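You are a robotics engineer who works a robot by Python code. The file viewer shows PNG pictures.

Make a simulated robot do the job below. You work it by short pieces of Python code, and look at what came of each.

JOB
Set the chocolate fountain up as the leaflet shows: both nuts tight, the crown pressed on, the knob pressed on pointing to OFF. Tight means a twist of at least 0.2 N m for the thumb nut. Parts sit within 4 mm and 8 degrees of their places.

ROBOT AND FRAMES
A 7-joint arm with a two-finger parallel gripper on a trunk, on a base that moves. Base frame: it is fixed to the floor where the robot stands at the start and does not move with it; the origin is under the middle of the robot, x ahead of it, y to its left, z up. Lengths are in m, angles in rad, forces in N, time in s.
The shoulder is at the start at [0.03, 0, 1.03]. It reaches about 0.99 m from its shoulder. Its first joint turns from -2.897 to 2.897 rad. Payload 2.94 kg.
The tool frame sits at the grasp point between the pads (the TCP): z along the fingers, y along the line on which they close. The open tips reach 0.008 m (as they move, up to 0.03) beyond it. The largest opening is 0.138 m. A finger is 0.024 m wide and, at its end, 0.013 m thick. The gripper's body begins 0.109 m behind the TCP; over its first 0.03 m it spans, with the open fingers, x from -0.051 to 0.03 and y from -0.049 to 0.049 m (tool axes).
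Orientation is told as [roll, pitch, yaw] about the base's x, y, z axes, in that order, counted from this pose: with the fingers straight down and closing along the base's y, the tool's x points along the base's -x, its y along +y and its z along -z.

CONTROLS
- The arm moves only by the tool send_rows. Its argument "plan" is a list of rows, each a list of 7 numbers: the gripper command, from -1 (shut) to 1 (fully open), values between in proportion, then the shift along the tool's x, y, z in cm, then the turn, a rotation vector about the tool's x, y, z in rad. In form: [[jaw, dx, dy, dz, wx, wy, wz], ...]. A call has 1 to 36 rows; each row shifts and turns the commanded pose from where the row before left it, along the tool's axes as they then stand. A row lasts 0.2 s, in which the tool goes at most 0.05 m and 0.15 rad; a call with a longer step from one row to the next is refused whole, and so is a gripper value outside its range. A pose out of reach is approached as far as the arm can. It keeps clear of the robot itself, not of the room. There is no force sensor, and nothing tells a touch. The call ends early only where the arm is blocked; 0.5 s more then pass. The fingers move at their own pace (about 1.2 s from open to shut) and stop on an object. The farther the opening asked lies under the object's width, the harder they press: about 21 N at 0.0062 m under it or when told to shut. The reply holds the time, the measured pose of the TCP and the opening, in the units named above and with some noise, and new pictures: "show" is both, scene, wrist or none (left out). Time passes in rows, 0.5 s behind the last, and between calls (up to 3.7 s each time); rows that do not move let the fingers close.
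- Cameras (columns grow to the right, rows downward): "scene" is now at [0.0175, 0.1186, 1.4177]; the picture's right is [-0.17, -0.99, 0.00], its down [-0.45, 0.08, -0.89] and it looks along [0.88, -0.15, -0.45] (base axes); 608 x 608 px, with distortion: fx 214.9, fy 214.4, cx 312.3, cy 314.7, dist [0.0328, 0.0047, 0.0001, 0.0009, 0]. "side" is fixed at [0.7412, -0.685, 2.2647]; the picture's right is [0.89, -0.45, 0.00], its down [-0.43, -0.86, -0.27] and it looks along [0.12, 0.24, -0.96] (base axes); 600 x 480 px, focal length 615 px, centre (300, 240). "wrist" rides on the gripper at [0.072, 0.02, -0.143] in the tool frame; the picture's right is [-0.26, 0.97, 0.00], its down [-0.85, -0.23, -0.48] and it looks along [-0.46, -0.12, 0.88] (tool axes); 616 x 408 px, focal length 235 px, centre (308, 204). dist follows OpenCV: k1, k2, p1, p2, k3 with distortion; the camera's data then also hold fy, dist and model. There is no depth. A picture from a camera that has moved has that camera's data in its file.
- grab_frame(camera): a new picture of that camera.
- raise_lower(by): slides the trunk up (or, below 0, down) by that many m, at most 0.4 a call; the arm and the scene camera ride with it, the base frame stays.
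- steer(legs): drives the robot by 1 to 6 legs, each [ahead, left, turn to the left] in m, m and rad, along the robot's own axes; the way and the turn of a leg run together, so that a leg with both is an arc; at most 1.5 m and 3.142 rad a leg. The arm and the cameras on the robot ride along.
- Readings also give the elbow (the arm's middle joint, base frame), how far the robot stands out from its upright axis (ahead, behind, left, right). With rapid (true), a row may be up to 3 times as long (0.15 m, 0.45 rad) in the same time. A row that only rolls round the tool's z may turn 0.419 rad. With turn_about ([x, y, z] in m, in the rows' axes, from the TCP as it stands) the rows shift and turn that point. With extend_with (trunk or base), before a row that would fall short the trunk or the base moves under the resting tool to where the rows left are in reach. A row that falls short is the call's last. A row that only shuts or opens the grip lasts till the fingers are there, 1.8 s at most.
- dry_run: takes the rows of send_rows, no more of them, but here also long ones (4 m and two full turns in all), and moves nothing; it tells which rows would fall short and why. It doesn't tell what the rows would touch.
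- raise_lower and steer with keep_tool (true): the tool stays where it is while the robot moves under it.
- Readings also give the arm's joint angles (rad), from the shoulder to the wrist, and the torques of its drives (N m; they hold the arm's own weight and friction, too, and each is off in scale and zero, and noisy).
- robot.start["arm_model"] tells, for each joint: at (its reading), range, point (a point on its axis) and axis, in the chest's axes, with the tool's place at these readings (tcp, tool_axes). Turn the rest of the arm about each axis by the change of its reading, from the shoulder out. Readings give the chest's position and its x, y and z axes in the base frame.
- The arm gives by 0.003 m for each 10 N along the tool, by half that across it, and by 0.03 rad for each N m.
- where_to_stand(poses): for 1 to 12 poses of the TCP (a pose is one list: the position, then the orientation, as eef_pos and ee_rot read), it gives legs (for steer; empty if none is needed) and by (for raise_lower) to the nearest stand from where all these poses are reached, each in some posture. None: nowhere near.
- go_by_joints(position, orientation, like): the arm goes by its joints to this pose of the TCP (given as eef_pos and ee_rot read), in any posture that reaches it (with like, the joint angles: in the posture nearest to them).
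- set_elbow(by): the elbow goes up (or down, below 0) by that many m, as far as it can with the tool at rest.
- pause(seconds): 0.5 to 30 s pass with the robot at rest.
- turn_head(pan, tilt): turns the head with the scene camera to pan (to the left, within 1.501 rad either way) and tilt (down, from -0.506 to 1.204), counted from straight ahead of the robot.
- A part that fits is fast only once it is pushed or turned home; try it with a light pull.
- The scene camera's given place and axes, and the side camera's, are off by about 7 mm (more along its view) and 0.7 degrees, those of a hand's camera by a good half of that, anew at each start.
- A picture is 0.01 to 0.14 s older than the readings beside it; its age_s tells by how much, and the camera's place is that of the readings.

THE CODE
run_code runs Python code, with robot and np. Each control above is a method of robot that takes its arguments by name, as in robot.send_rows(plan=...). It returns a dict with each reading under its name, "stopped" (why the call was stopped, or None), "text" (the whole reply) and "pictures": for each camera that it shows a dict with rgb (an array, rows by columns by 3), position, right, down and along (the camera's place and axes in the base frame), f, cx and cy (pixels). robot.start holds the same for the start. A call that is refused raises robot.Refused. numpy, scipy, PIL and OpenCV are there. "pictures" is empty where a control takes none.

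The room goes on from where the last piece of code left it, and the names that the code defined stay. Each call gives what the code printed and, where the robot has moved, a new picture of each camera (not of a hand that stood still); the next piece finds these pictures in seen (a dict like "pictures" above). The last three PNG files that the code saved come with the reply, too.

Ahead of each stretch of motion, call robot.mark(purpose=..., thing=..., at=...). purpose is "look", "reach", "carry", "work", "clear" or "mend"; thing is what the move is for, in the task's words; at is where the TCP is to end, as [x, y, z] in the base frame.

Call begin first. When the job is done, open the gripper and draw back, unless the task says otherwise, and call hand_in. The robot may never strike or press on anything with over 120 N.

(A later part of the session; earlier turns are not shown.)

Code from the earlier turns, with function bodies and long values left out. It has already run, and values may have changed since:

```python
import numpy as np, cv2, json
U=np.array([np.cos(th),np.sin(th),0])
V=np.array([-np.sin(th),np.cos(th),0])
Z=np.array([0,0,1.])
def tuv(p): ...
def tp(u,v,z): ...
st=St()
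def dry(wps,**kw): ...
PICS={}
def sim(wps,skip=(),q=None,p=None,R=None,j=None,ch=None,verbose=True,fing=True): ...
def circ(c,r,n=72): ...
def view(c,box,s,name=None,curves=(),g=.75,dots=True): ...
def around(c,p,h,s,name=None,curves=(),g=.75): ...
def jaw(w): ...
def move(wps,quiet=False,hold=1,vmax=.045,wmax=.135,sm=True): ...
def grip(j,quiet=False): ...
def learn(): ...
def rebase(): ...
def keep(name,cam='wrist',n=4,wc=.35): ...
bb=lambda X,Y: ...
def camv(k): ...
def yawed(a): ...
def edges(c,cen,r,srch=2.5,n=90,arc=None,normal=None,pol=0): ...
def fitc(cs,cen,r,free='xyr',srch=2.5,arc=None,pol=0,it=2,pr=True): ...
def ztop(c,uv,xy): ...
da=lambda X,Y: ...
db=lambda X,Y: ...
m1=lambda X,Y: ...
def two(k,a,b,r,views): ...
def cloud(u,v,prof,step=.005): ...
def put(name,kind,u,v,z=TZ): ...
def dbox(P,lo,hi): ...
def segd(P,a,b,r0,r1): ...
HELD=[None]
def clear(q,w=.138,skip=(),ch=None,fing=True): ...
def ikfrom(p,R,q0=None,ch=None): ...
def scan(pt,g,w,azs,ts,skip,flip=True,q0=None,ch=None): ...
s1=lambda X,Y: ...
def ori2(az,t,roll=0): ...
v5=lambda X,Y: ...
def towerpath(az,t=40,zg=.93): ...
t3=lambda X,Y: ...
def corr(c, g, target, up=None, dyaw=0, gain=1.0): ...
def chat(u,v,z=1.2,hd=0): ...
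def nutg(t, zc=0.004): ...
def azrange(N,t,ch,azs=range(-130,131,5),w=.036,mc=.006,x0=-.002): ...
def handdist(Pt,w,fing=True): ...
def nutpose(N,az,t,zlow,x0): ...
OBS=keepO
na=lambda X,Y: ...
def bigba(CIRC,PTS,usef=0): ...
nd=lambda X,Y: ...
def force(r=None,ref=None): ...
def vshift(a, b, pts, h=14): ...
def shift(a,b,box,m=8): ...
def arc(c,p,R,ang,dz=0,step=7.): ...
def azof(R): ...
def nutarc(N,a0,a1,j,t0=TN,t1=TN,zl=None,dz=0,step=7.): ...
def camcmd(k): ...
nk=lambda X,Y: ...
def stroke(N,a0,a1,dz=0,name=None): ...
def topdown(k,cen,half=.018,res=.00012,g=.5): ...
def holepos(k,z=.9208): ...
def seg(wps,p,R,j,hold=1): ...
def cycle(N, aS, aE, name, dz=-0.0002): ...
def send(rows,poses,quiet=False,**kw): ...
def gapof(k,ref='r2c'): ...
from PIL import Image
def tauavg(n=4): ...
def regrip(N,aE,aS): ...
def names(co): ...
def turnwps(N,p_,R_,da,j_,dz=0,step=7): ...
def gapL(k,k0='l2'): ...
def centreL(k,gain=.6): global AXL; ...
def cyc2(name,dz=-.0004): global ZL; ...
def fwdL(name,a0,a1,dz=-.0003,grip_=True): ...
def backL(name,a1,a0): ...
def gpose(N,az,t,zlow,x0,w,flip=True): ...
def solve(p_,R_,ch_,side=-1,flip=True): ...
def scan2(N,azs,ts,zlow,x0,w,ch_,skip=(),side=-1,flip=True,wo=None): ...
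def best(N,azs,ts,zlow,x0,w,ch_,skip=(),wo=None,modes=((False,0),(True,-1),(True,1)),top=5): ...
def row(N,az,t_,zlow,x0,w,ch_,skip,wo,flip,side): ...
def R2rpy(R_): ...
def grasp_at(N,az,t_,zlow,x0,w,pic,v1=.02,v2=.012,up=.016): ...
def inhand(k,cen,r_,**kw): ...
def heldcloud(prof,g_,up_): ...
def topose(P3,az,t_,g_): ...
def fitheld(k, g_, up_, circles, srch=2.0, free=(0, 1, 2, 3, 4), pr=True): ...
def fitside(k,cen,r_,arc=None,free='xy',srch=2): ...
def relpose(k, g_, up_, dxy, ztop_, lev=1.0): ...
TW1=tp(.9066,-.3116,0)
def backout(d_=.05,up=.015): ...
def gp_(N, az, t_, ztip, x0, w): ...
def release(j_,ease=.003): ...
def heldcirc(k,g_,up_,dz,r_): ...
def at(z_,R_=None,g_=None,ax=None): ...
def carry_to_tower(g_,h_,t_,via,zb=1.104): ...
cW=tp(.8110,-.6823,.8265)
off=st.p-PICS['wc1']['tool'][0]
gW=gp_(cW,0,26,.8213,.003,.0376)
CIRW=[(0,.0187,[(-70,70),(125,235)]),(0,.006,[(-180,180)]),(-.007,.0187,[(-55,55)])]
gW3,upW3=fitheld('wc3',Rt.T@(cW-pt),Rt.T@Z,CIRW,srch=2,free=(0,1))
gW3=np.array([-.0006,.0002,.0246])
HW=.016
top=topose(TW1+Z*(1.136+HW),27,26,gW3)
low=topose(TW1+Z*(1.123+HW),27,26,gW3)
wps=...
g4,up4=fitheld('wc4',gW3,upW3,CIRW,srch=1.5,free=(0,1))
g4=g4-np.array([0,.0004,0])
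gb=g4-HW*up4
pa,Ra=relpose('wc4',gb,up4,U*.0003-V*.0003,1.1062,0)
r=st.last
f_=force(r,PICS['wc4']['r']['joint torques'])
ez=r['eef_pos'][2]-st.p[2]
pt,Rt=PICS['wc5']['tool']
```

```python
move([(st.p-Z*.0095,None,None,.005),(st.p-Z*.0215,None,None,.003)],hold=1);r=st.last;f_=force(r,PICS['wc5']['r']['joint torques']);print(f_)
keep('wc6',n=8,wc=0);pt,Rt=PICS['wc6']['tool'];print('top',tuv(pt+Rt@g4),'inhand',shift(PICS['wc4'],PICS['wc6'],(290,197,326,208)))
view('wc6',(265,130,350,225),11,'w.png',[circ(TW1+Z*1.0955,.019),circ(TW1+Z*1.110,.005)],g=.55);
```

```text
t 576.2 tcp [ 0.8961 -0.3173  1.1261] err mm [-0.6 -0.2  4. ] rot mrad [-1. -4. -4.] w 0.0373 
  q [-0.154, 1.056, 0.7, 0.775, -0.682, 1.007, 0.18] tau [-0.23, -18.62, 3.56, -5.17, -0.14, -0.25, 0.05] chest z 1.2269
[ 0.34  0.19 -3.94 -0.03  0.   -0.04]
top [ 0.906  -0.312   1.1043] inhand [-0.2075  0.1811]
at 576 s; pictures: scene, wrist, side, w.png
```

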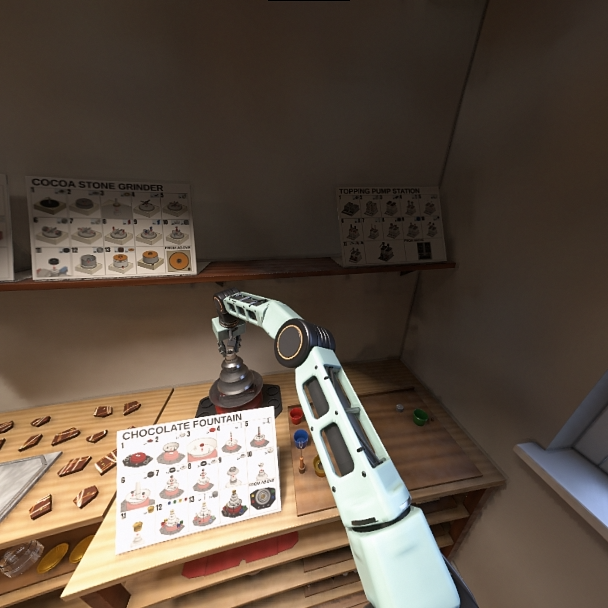

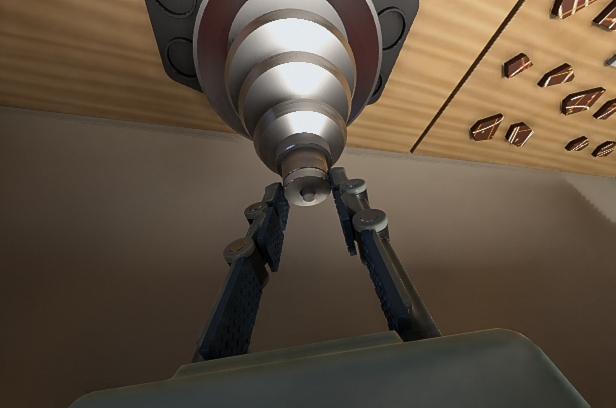

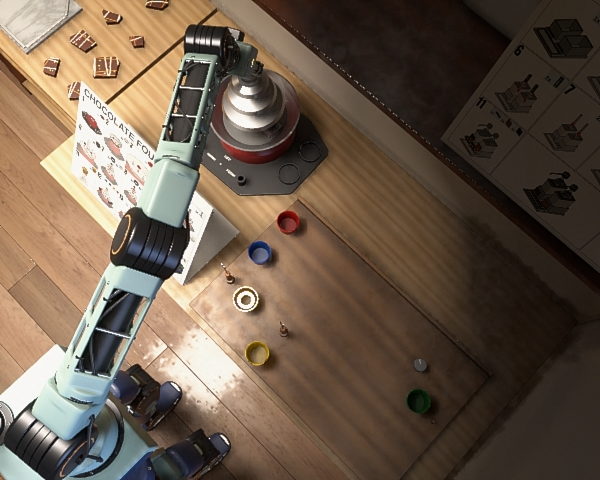

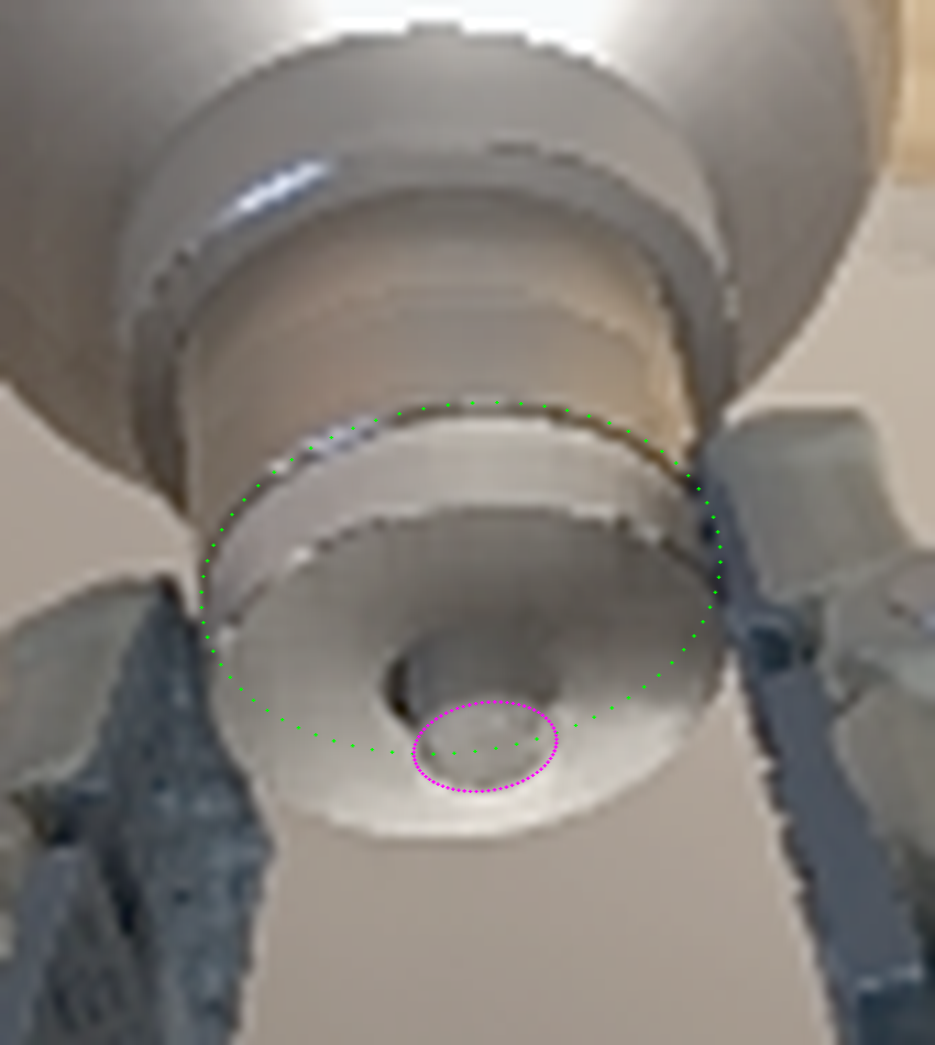

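```python
cC,rC=fitc(['tl1','tl2','rg1','D5'],tp(.570,-.6185,.85),.029,'xyzr',srch=2.5,it=4)
C0=cC*[1,1,0]
cur=[circ(cC,rC),circ(C0+Z*.8112,.0235),circ(C0+Z*.832,.0235),circ(C0+Z*.836,.011)]
ims=[around(k,C0+Z*.832,h_,600/(2*h_),None,cur,g=.6) for k,h_ in (('tl1',50),('tl2',50),('l26a',30),('l25e',25),('rg1',30),('D5',20))]
Image.fromarray(np.vstack([np.hstack(ims[:3]),np.hstack(ims[3:])])).resize((1500,1000)).save('w.png')
print([k for k in PICS if k.startswith('leaf') or k.startswith('up1') or k.startswith('mid')])
```

```text
circle [ 0.5699 -0.6174  0.8491] r 0.0279 inl 146/307
box (np.int64(395), np.int64(93)) s 6.0
box (np.int64(415), np.int64(123)) s 6.0
box (np.int64(-135), np.int64(199)) s 10.0
box (np.int64(80), np.int64(237)) s 12.0
box (np.int64(248), np.int64(169)) s 10.0
box (np.int64(226), np.int64(281)) s 15.0
['leafB', 'up1', 'up1s', 'mid1']
at 576 s; pictures: w.png
```

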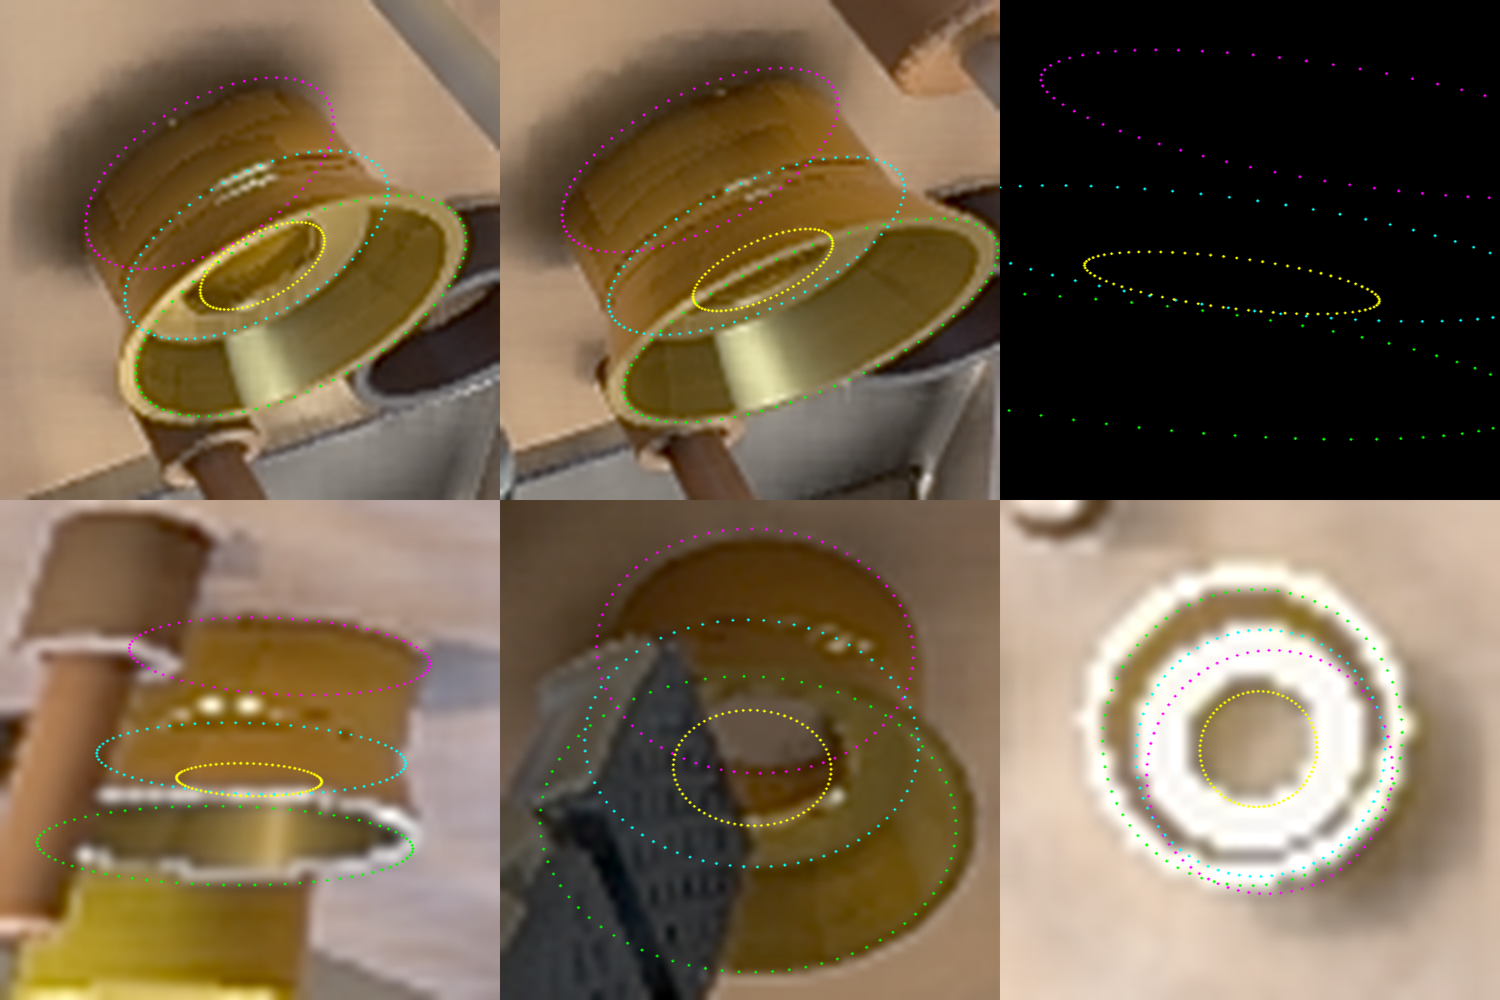

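```python
HELD[0]=None;OBS['capf']=cloud(.9066,-.3116,[(.019,1.095),(.019,1.104),(0,1.104)],.005)
cC=tp(.5712,-.6168,.849);put('crown','crown',.5712,-.6168)
gC=gp_(cC,40,26,.838,.003,.058);jc=jaw(.071)
wps=[(backout(.04,.03),st.R,jaw(.05),.025),(tp(.79,-.48,1.13),ori2(32,25),jc),(tp(.62,-.61,1.07),ori2(40,18),None),gp_(cC-V*.004,40,20,.965,.003,.058)+(None,),gp_(cC,40,26,.875,.003,.058)+(None,.025)]
q=sim([(st.p+Z*.004,st.R,jaw(.05))]+wps);sim([gC+(jc,)],q=q,p=wps[-1][0],R=wps[-1][1],j=jc)
print(dry(wps+[gC+(jc,)]))
```

```text
n 33 ikerr 0.0000 q [ 0.59  0.69  0.38  2.41 -0.71 -0.22 -0.31] limit margin 0.15 clear [((0.005, 0), 'tower'), ((0.006, 0), 'capf'), ((0.017, 0), 'tierSf'), ((0.018, 32), 'crown'), ((0.024, 27), 'fork1'), ((0.032, 31), 'fork2')]
n 2 ikerr 0.0000 q [ 0.49  0.8   0.27  2.38 -0.66 -0.32 -0.37] limit margin 0.17 clear [((0.004, 1), 'crown'), ((0.029, 1), 'fork1'), ((0.033, 0), 'fork2'), ((0.045, 1), 'table')]
('every row is in reach', 18)
at 576 s; pictures: scene, wrist, side
```

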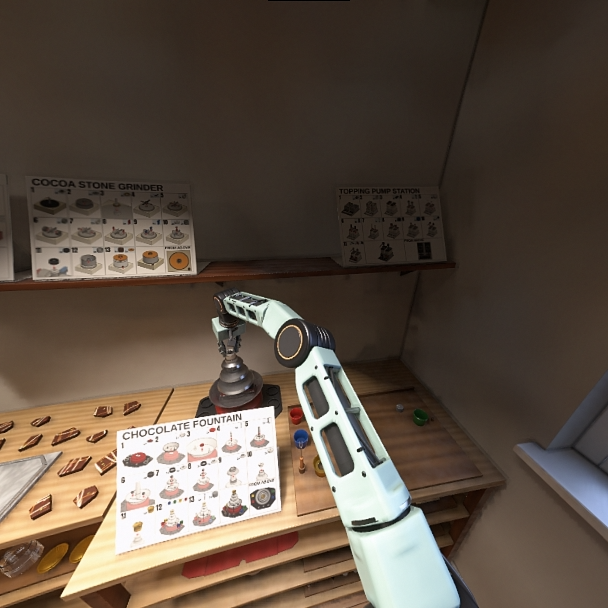

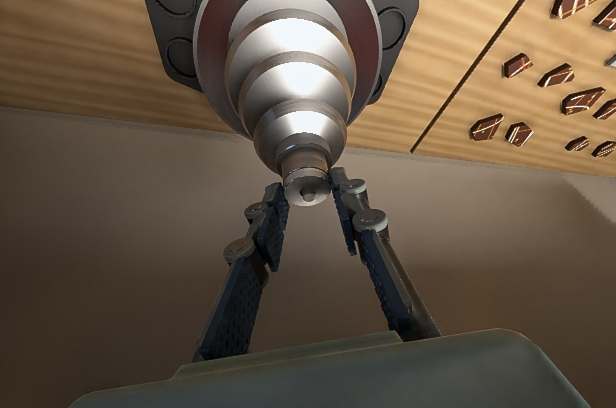

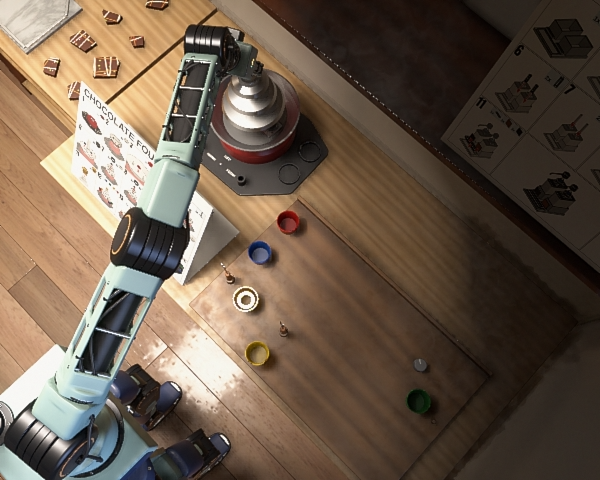

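```python
robot.mark(purpose='clear',thing='white cap',at=[float(x) for x in wps[0][0]])
release(jaw(.05),.0035);keep('wc7',n=4)
robot.mark(purpose='reach',thing='crown',at=[float(x) for x in gC[0]])
move(wps);learn();keep('cr1',n=10)
c1_,r1_=fitc('cr1',cC,.029,'xyr',srch=2.5,it=3)
C0=c1_*[1,1,0]
around('cr1',C0+Z*.835,50,11,'w.png',[circ(c1_,r1_),circ(C0+Z*.8112,.0228),circ(C0+Z*.834,.011)],g=.6);
```

```text
t 581.6 tcp [ 0.5623 -0.624   0.9025] err mm [-1.2 -0.7 -0.1] rot mrad [-1.  2. -1.] w 0.0712 
  q [0.6, 0.693, 0.391, 2.412, -0.691, -0.215, -0.332] tau [-0.45, -10.81, 2.51, -1.62, -0.17, -0.58, 0.03] chest z 1.2265
circle [ 0.5703 -0.6161  0.849 ] r 0.0292 inl 85/90
box (np.int64(252), np.int64(102)) s 11
at 582 s; pictures: scene, wrist, side, w.png
```

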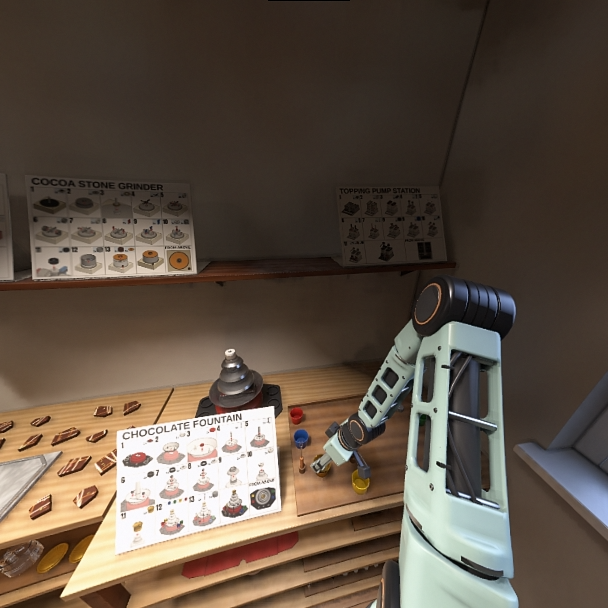

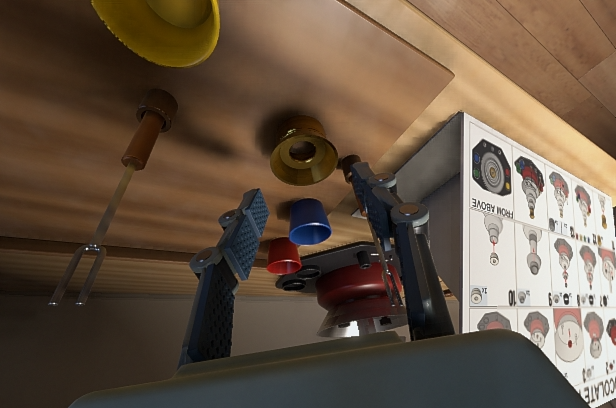

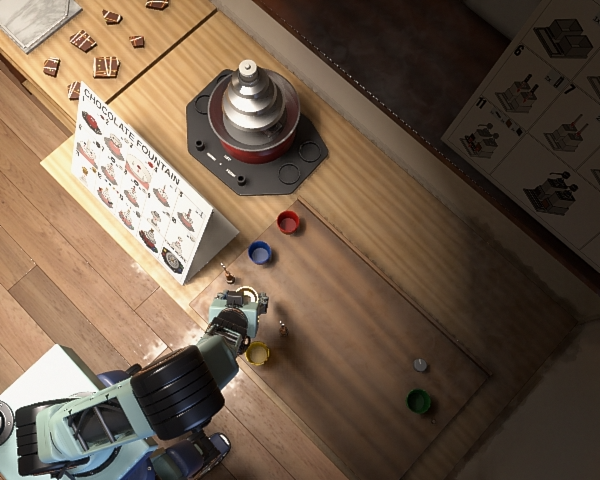

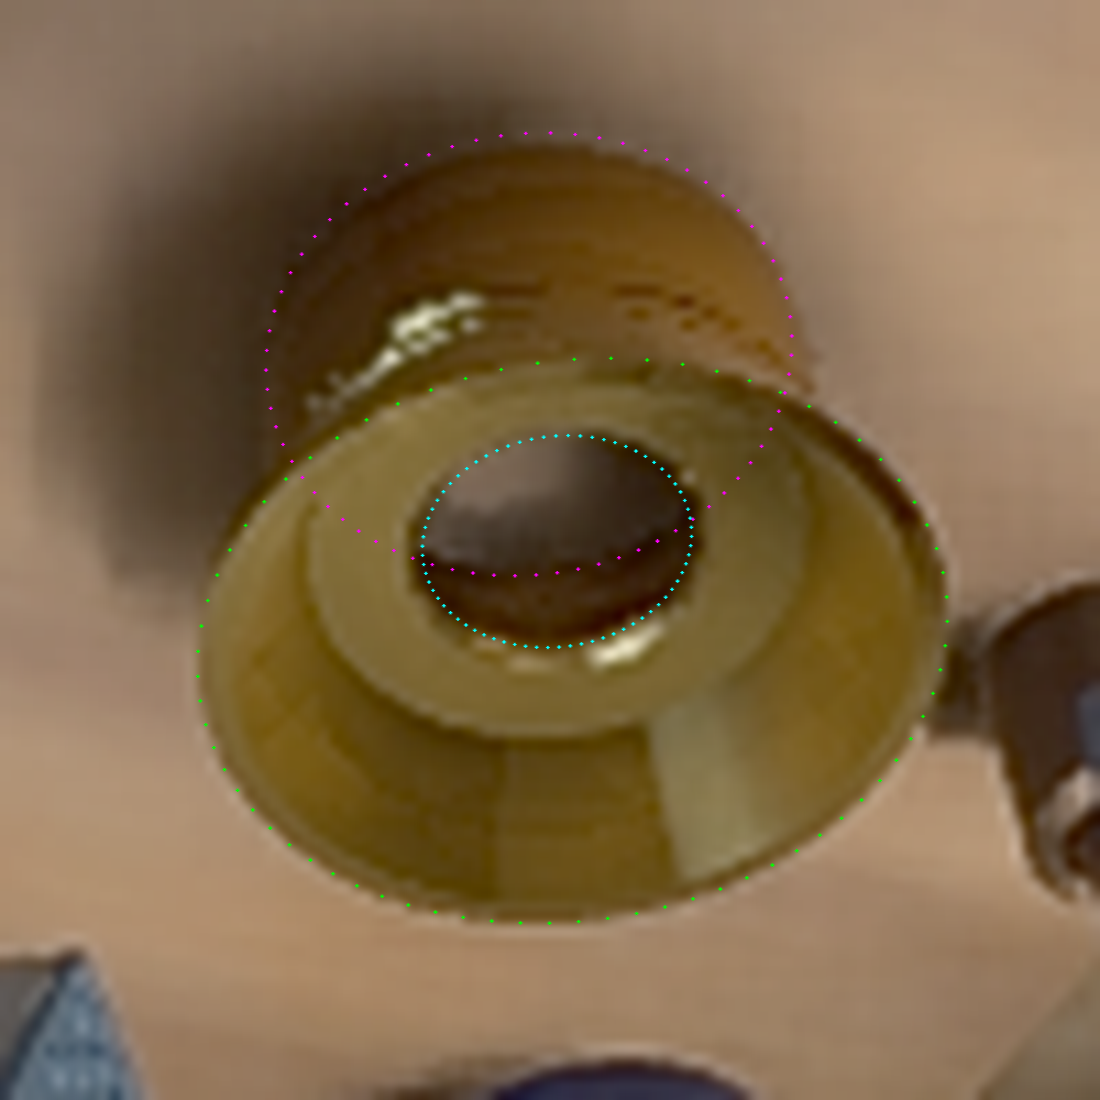

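```python
cC=c1_;off=st.p-PICS['cr1']['tool'][0]
gC=gp_(cC,40,26,.838,.004,.058)
move([(gC[0]+off+Z*.016,gC[1],None,.016),(gC[0]+off,gC[1],None,.01)]);keep('cr2',n=8)
grip(-1);keep('cr3',n=10)
HC=.038
_,rCb=fitc('cr2',cC-Z*HC,.0225,'r',srch=2,arc=[(160,280)]);zp,rh=fitc('cr2',cC-Z*.014,.012,'zr',srch=2.5,it=3)
CIRC=[(0,.0292,[(-65,65),(120,240)]),(zp[2]-cC[2],rh,[(110,250)]),(-HC,rCb,[(-60,60)])]
pt,Rt=PICS['cr2']['tool'];fitheld('cr2',Rt.T@(cC-pt),Rt.T@Z,CIRC,srch=2,free=(0,1,3,4))
pt,Rt=PICS['cr3']['tool'];gC3,upC3=fitheld('cr3',Rt.T@(cC-pt),Rt.T@Z,CIRC,srch=2,free=(0,1,3,4));print(tuv(pt+Rt@gC3))
view('cr3',(255,130,365,230),10,'w.png',[heldcirc('cr3',gC3,upC3,dz,r_) for dz,r_,_ in CIRC],g=.55);
```

```text
t 583.3 tcp [ 0.5634 -0.6215  0.8651] err mm [-0.5  0.1 -0.9] rot mrad [-2.  2. -1.] w 0.0712 
  q [0.48, 0.799, 0.265, 2.375, -0.644, -0.319, -0.377] tau [0.37, -11.83, 2.2, -1.7, -0.33, -0.41, 0.04] chest z 1.2269
t 584.4 tcp [ 0.5635 -0.6217  0.8651] err mm [-0.4 -0.1 -0.9] rot mrad [-2.  2. -2.] w 0.0569 
  q [0.482, 0.799, 0.265, 2.375, -0.644, -0.319, -0.377] tau [-0.25, -12.26, 2.09, -1.4, -0.27, -0.55, 0.09] chest z 1.2269
circle [ 0.5703 -0.6161  0.811 ] r 0.0215 inl 15/29
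circle [ 0.5703 -0.6161  0.8342] r 0.0118 inl 61/81
cr2 g [-0.5 -0.1 18.5] up(world uv, deg) [-0.12  0.43] inl 88/123
cr3 g [-0.6  0.1 18.6] up(world uv, deg) [-0.    0.21] inl 91/122
[ 0.5702 -0.616   0.849 ]
at 584 s; pictures: scene, wrist, side, w.png
```

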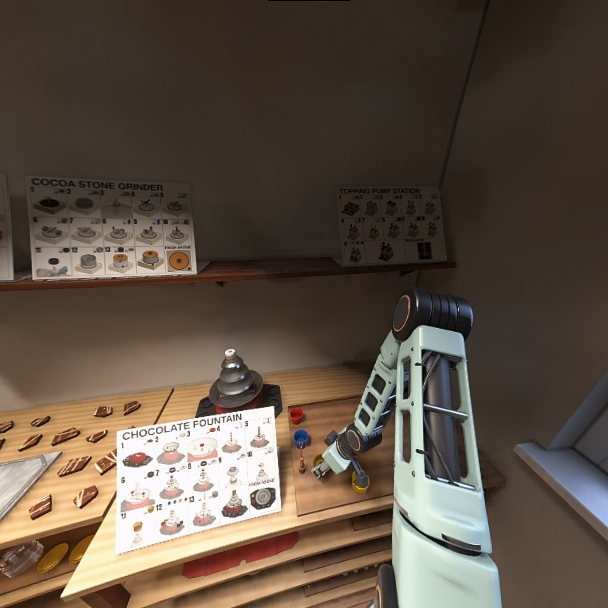

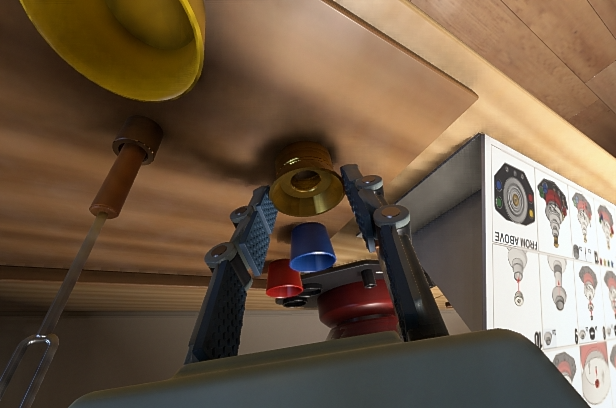

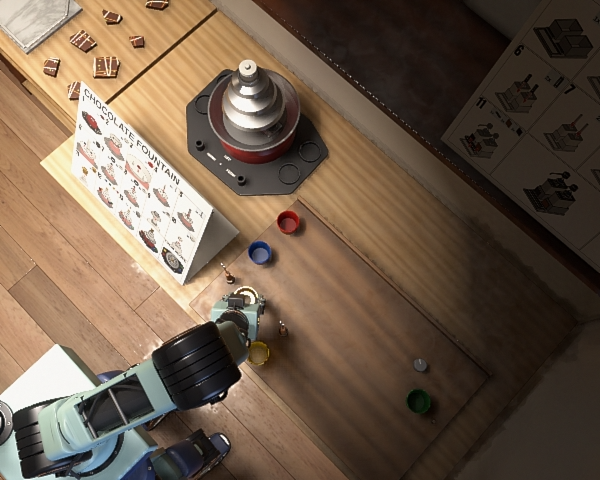

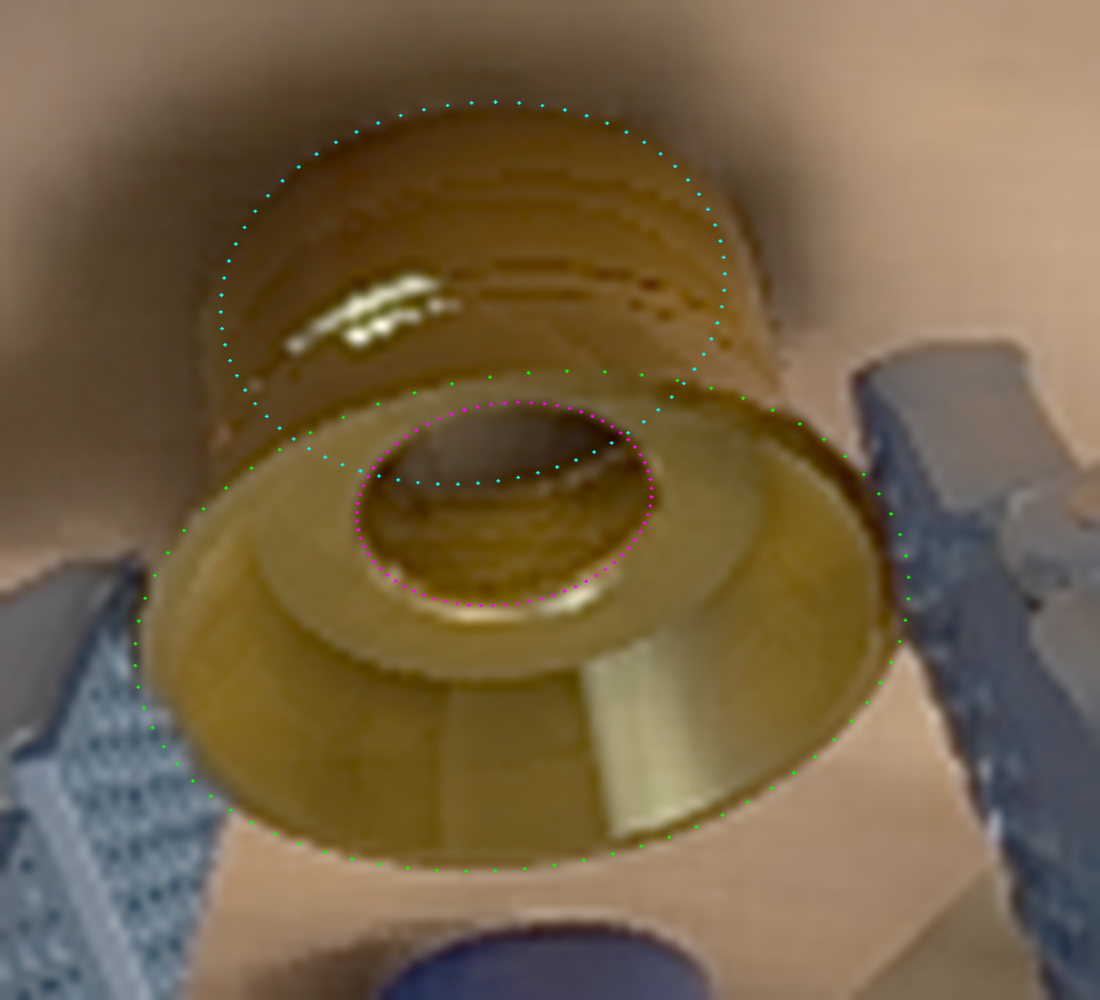

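```python
HELD[0]=heldcloud([(.0228,-HC),(.0228,-.018),(.029,0)],gC3,upC3);del OBS['crown']
top=topose(TW1+Z*(1.124+HC),27,26,gC3);low=topose(TW1+Z*(1.1115+HC),27,26,gC3)
wps=[(st.p+Z*.04,st.R,-1,.02),(st.p+Z*.13-V*.004,ori2(40,20),-1),(tp(.61,-.615,1.09),ori2(40,18),-1),(tp(.76,-.50,1.185),ori2(33,24),-1),(top[0]-U*.03-V*.04+Z*.004,ori2(28,26),-1),top+(-1,.025),low+(-1,.008)]
q=sim([w[:2]+(jaw(.057),) for w in wps]);print(dry(wps))
```

```text
n 38 ikerr 0.0000 q [-0.17  1.07  0.81  0.64 -0.75  1.14  0.15] limit margin 0.15 clear [((0.008, 37), 'capf'), ((0.014, 35), 'tower'), ((0.025, 36), 'shelf'), ((0.029, 0), 'fork1'), ((0.034, 37), 'tierSf'), ((0.037, 0), 'fork2')]
('every row is in reach', 21)
at 584 s; pictures: scene, wrist, side
```

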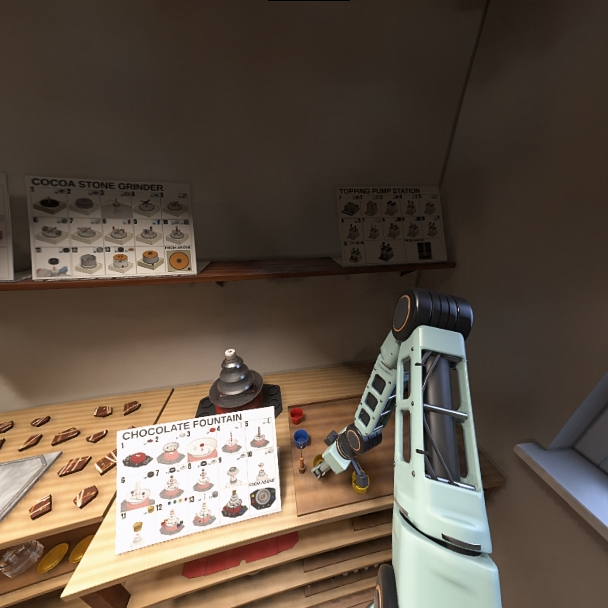

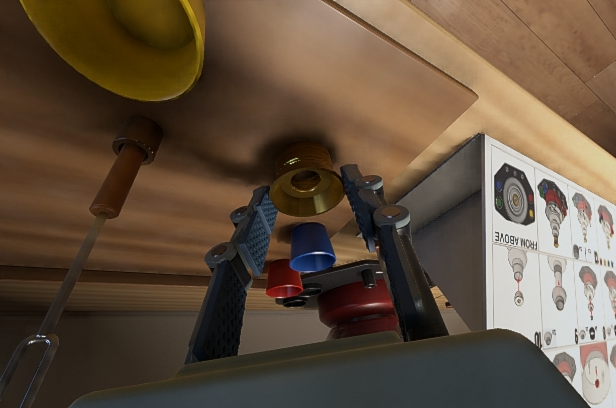

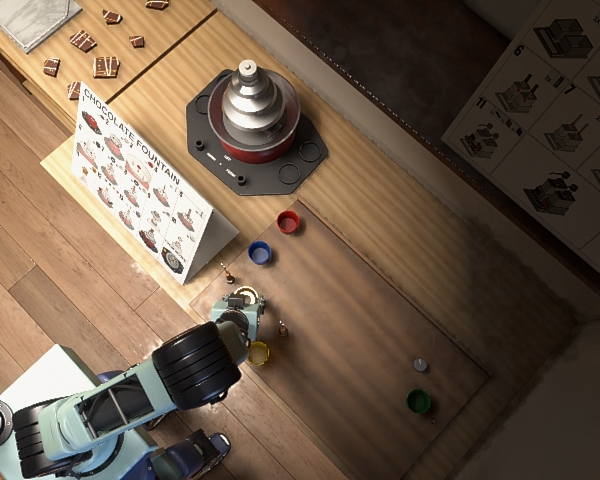

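```python
robot.mark(purpose='carry',thing='crown',at=[float(x) for x in topose(TW1+Z*1.122,27,26,gC3)[0]])
move(wps,vmax=.042,hold=2);learn();keep('cr4',n=12)
CIRC=[(0,.0291,[(-65,65),(120,240)]),(-.0148,.0118,[(110,250)]),(-HC,.0222,[(-60,60)])]
fitheld('cr3',gC3,upC3,CIRC,srch=2,free=(0,1,3,4))
g4,up4=fitheld('cr4',gC3,upC3,CIRC,srch=2,free=(0,1,3,4));pt,Rt=PICS['cr4']['tool'];print('bottom',tuv(pt+Rt@(g4-HC*up4)),'cmd',tuv(st.p+st.R@(g4-HC*up4)))
fitc('cr4',TW1+Z*1.0545,.0382,'xyz',srch=2.5,it=3,arc=[(80,330)])
view('cr4',(250,95,365,225),8,'w.png',[circ(TW1+Z*1.1035,.0187),circ(TW1+Z*1.0955,.019)]+[heldcirc('cr4',g4,up4,dz,r_) for dz,r_,_ in CIRC],g=.55);
```

```text
t 590.1 tcp [ 0.8986 -0.3153  1.1649] err mm [-0.3  0.3 -1. ] rot mrad [ 2. -3.  4.] w 0.0569 
  q [-0.169, 1.07, 0.789, 0.648, -0.737, 1.127, 0.145] tau [-0.01, -21.33, 4.11, -6.46, -0.21, -0.63, 0.01] chest z 1.2272
cr3 g [-0.6  0.2 18.5] up(world uv, deg) [-0.01 -0.01] inl 87/116
cr4 g [-0.7  0.2 18.6] up(world uv, deg) [-0.22  0.17] inl 75/93
bottom [ 0.9066 -0.3113  1.1108] cmd [ 0.9066 -0.3115  1.1113]
circle [ 0.9059 -0.3126  1.0545] r 0.0382 inl 51/56
at 590 s; pictures: scene, wrist, side, w.png
```

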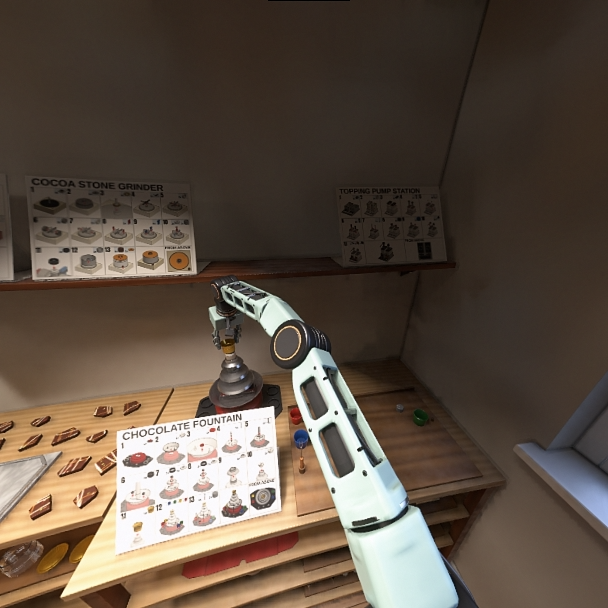

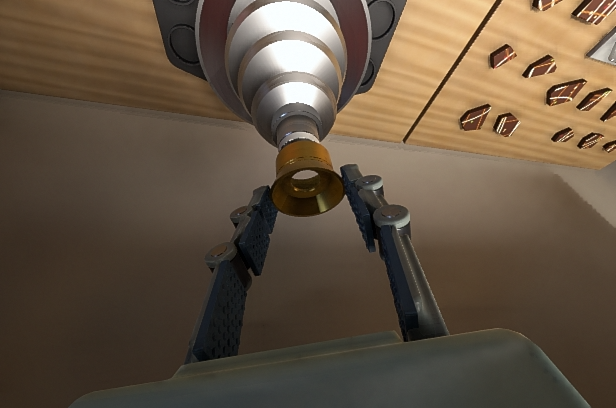

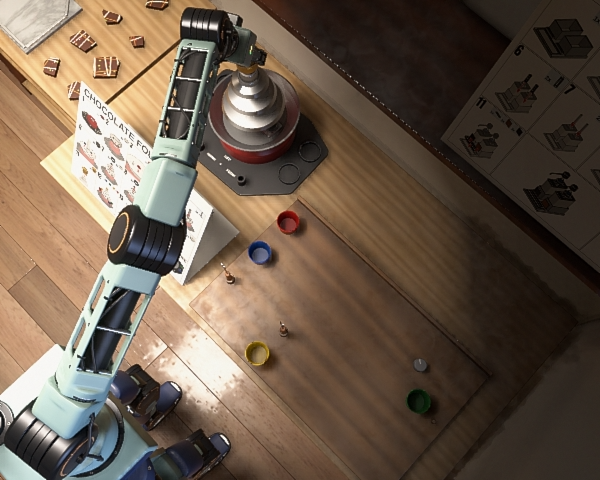

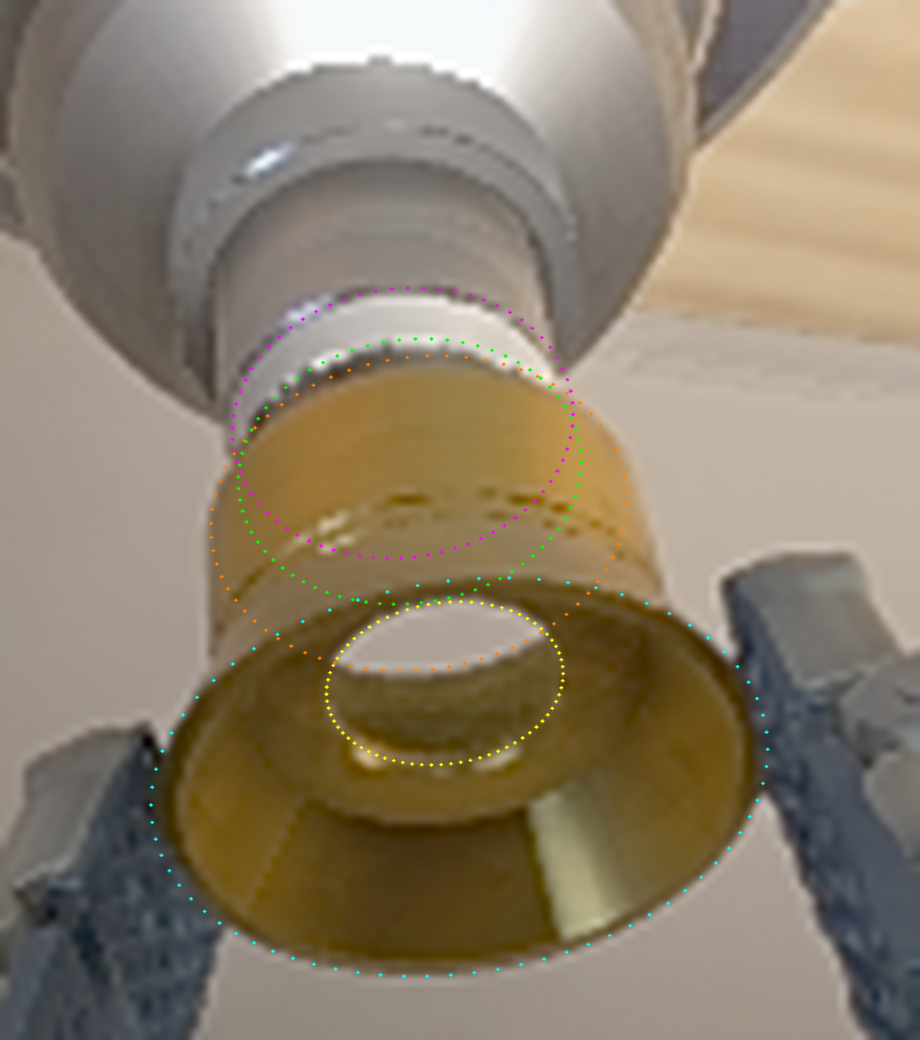

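```python
gb=g4-HC*up4;pa,Ra=relpose('cr4',gb,up4,U*.0002-V*.001,1.099,0)
move([(pa+Z*.007,Ra,None,.003),(pa,Ra,None,.0025)],hold=1);r=st.last;f_=force(r,PICS['cr4']['r']['joint torques']);ez=r['eef_pos'][2]-st.p[2];print(f_,ez)
keep('cr5',n=8,wc=0);pt,Rt=PICS['cr5']['tool'];print('bottom',tuv(pt+Rt@gb));fitheld('cr5',g4,up4,CIRC,srch=2,free=(0,1,3,4))
if ez<.0015 and f_[2]>-2:
    move([(st.p-Z*.010,None,None,.0025)],hold=1);r=st.last;f_=force(r,PICS['cr5']['r']['joint torques']);print(f_)
    keep('cr6',n=8,wc=0);pt,Rt=PICS['cr6']['tool'];print('bottom',tuv(pt+Rt@gb));fitheld('cr6',g4,up4,CIRC,srch=2,free=(0,1,3,4))
k=list(PICS)[-1]
view(k,(250,95,365,225),8,'w.png',[heldcirc(k,g4,up4,dz,r_) for dz,r_,_ in CIRC],g=.55);
```

```text
t 591.8 tcp [ 0.8993 -0.3168  1.1553] err mm [ 0.3 -0.2  1.4] rot mrad [ 2. -3.  3.] w 0.0569 
  q [-0.155, 1.068, 0.784, 0.688, -0.737, 1.096, 0.157] tau [-0.2, -21.42, 4.05, -6.53, -0.27, -0.52, 0.01] chest z 1.2272
[-0.35  0.04  0.26 -0.12 -0.01 -0.06] 0.00154185202578061
bottom [ 0.9072 -0.3126  1.101 ]
cr5 g [-0.7  0.2 18.6] up(world uv, deg) [-0.23  0.08] inl 85/115
at 592 s; pictures: scene, wrist, side, w.png
```

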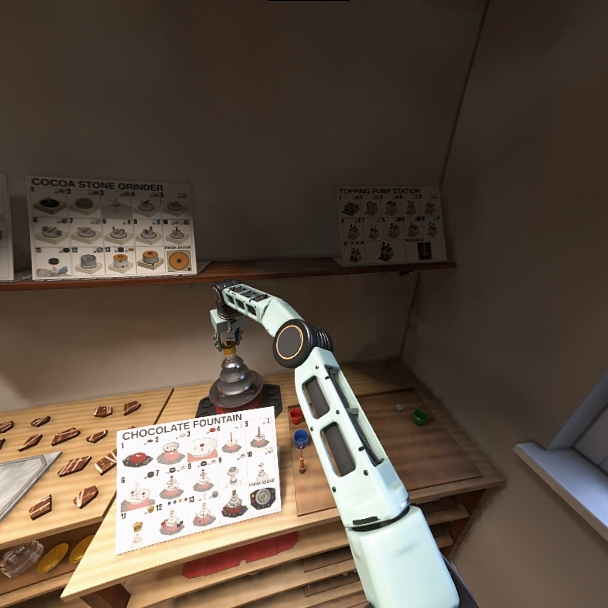

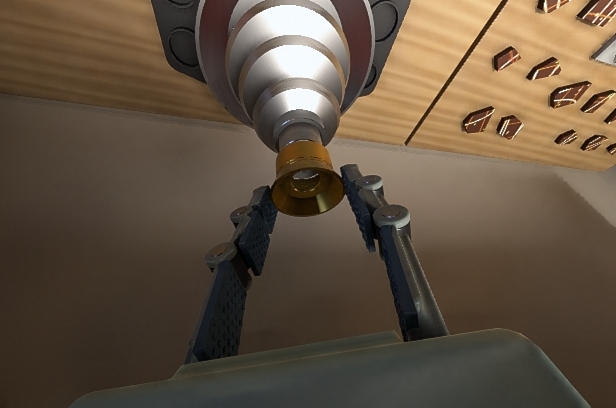

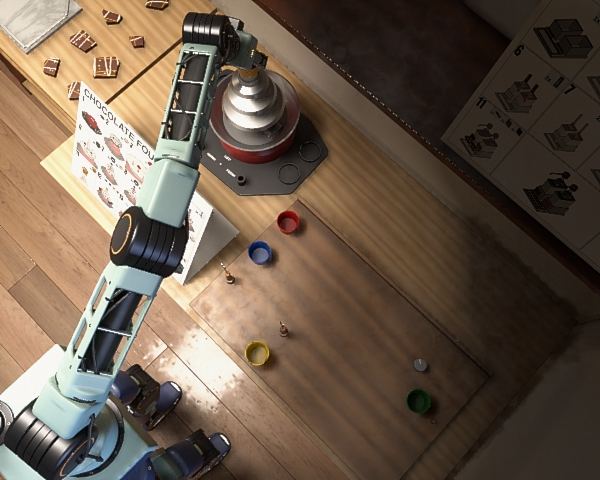

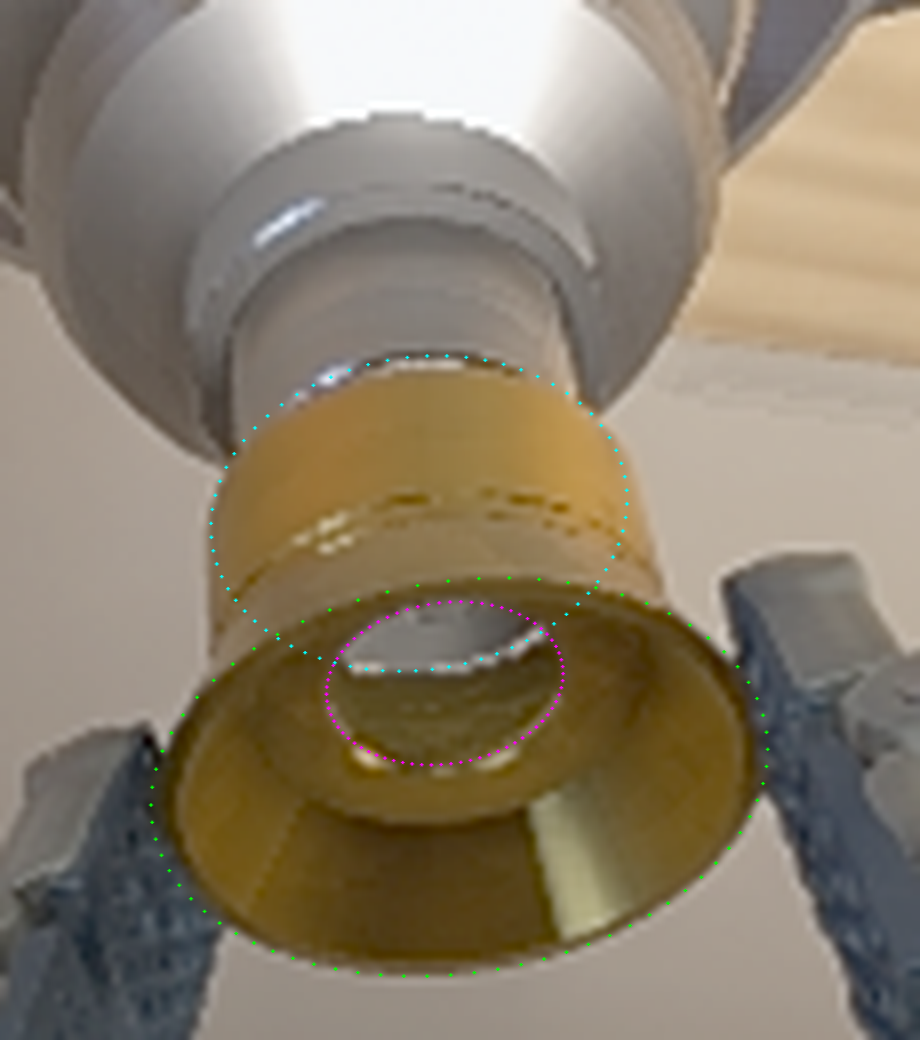

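```python
REFC=np.mean([PICS[k]['r']['joint torques'] for k in ('cr4','cr5')],0)
def crstep(name,dz,v=.0025):
    move([(st.p+Z*dz,None,None,v)],hold=1,quiet=True);r=st.last;f_=force(r,REFC)
    keep(name,n=8,wc=0);pt,Rt=PICS[name]['tool'];g_,u_=fitheld(name,g4,up4,CIRC,srch=3,free=(0,1,2,3,4),pr=False)
    print(name,'cmd bottom %.4f'%(st.p+st.R@gb)[2],'hand bottom',tuv(pt+Rt@gb),'F',f_[:3],'w',r['width'],'in-hand dg',np.round((g_-g4)*1e3,1),'tilt',np.round(np.degrees(tuv(Rt@u_)[:2]),1))
    return view(name,(250,95,365,225),6,None,[heldcirc(name,g4,up4,dz_,r_) for dz_,r_,_ in CIRC],g=.55)
robot.mark(purpose='work',thing='crown',at=[float(x) for x in st.p-Z*.016])
Image.fromarray(crstep('cr6',-.009)).save('w.png')
```

```text
cr6 cmd bottom 1.0906 hand bottom [ 0.9056 -0.3121  1.091 ] F [ 1.91 -0.54  0.39] w 0.0569 in-hand dg [-1.  -0.3  2.5] tilt [-0.2 -0.1]
at 593 s; pictures: scene, wrist, side, w.png
```

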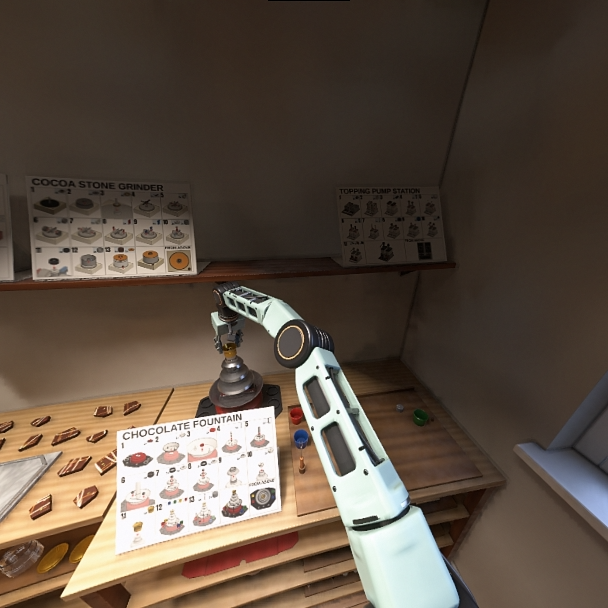

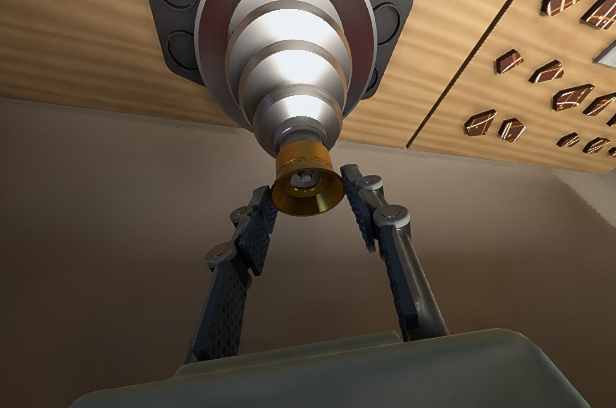

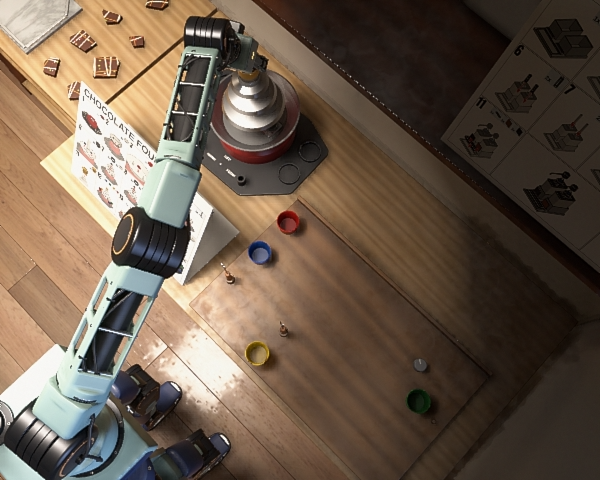

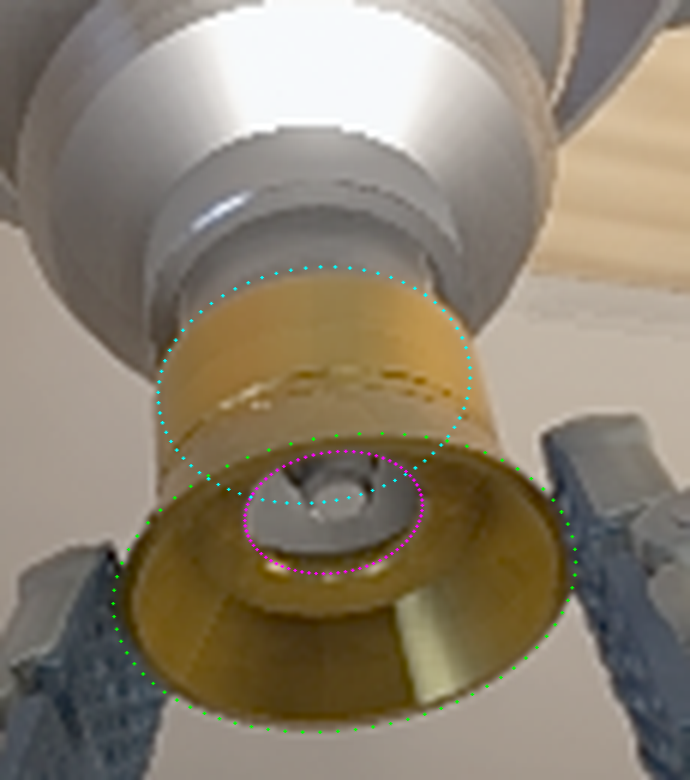

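```python
def crstep(name,dz,v=.0025,dxy=0):
    move([(st.p+Z*dz+dxy,None,None,v)],hold=1,quiet=True);r=st.last;f_=force(r,REFC)
    keep(name,n=8,wc=0);pt,Rt=PICS[name]['tool']
    print(name,'cmd bottom %.4f'%(st.p+st.R@gb)[2],'hand bottom',tuv(pt+Rt@gb),'F',f_[:3],'w',r['width'],'in-hand px',np.round(shift(PICS['cr5'],PICS[name],(278,195,338,220)),2),'scene px',np.round(shift(PICS['cr6'],PICS[name],(255,55,345,120),m=14),2))
    return view(name,(250,95,365,225),6,None,[heldcirc(name,g4,up4,dz_,r_) for dz_,r_,_ in CIRC],g=.55)
Image.fromarray(crstep('cr7',-.008,dxy=-U*.0005)).save('w.png')
```

```text
cr7 cmd bottom 1.0826 hand bottom [ 0.9071 -0.3123  1.085 ] F [-0.3  -0.29 -3.57] w 0.0569 in-hand px [-0.54 -0.72] scene px [0.74 3.12]
at 595 s; pictures: scene, wrist, side, w.png
```

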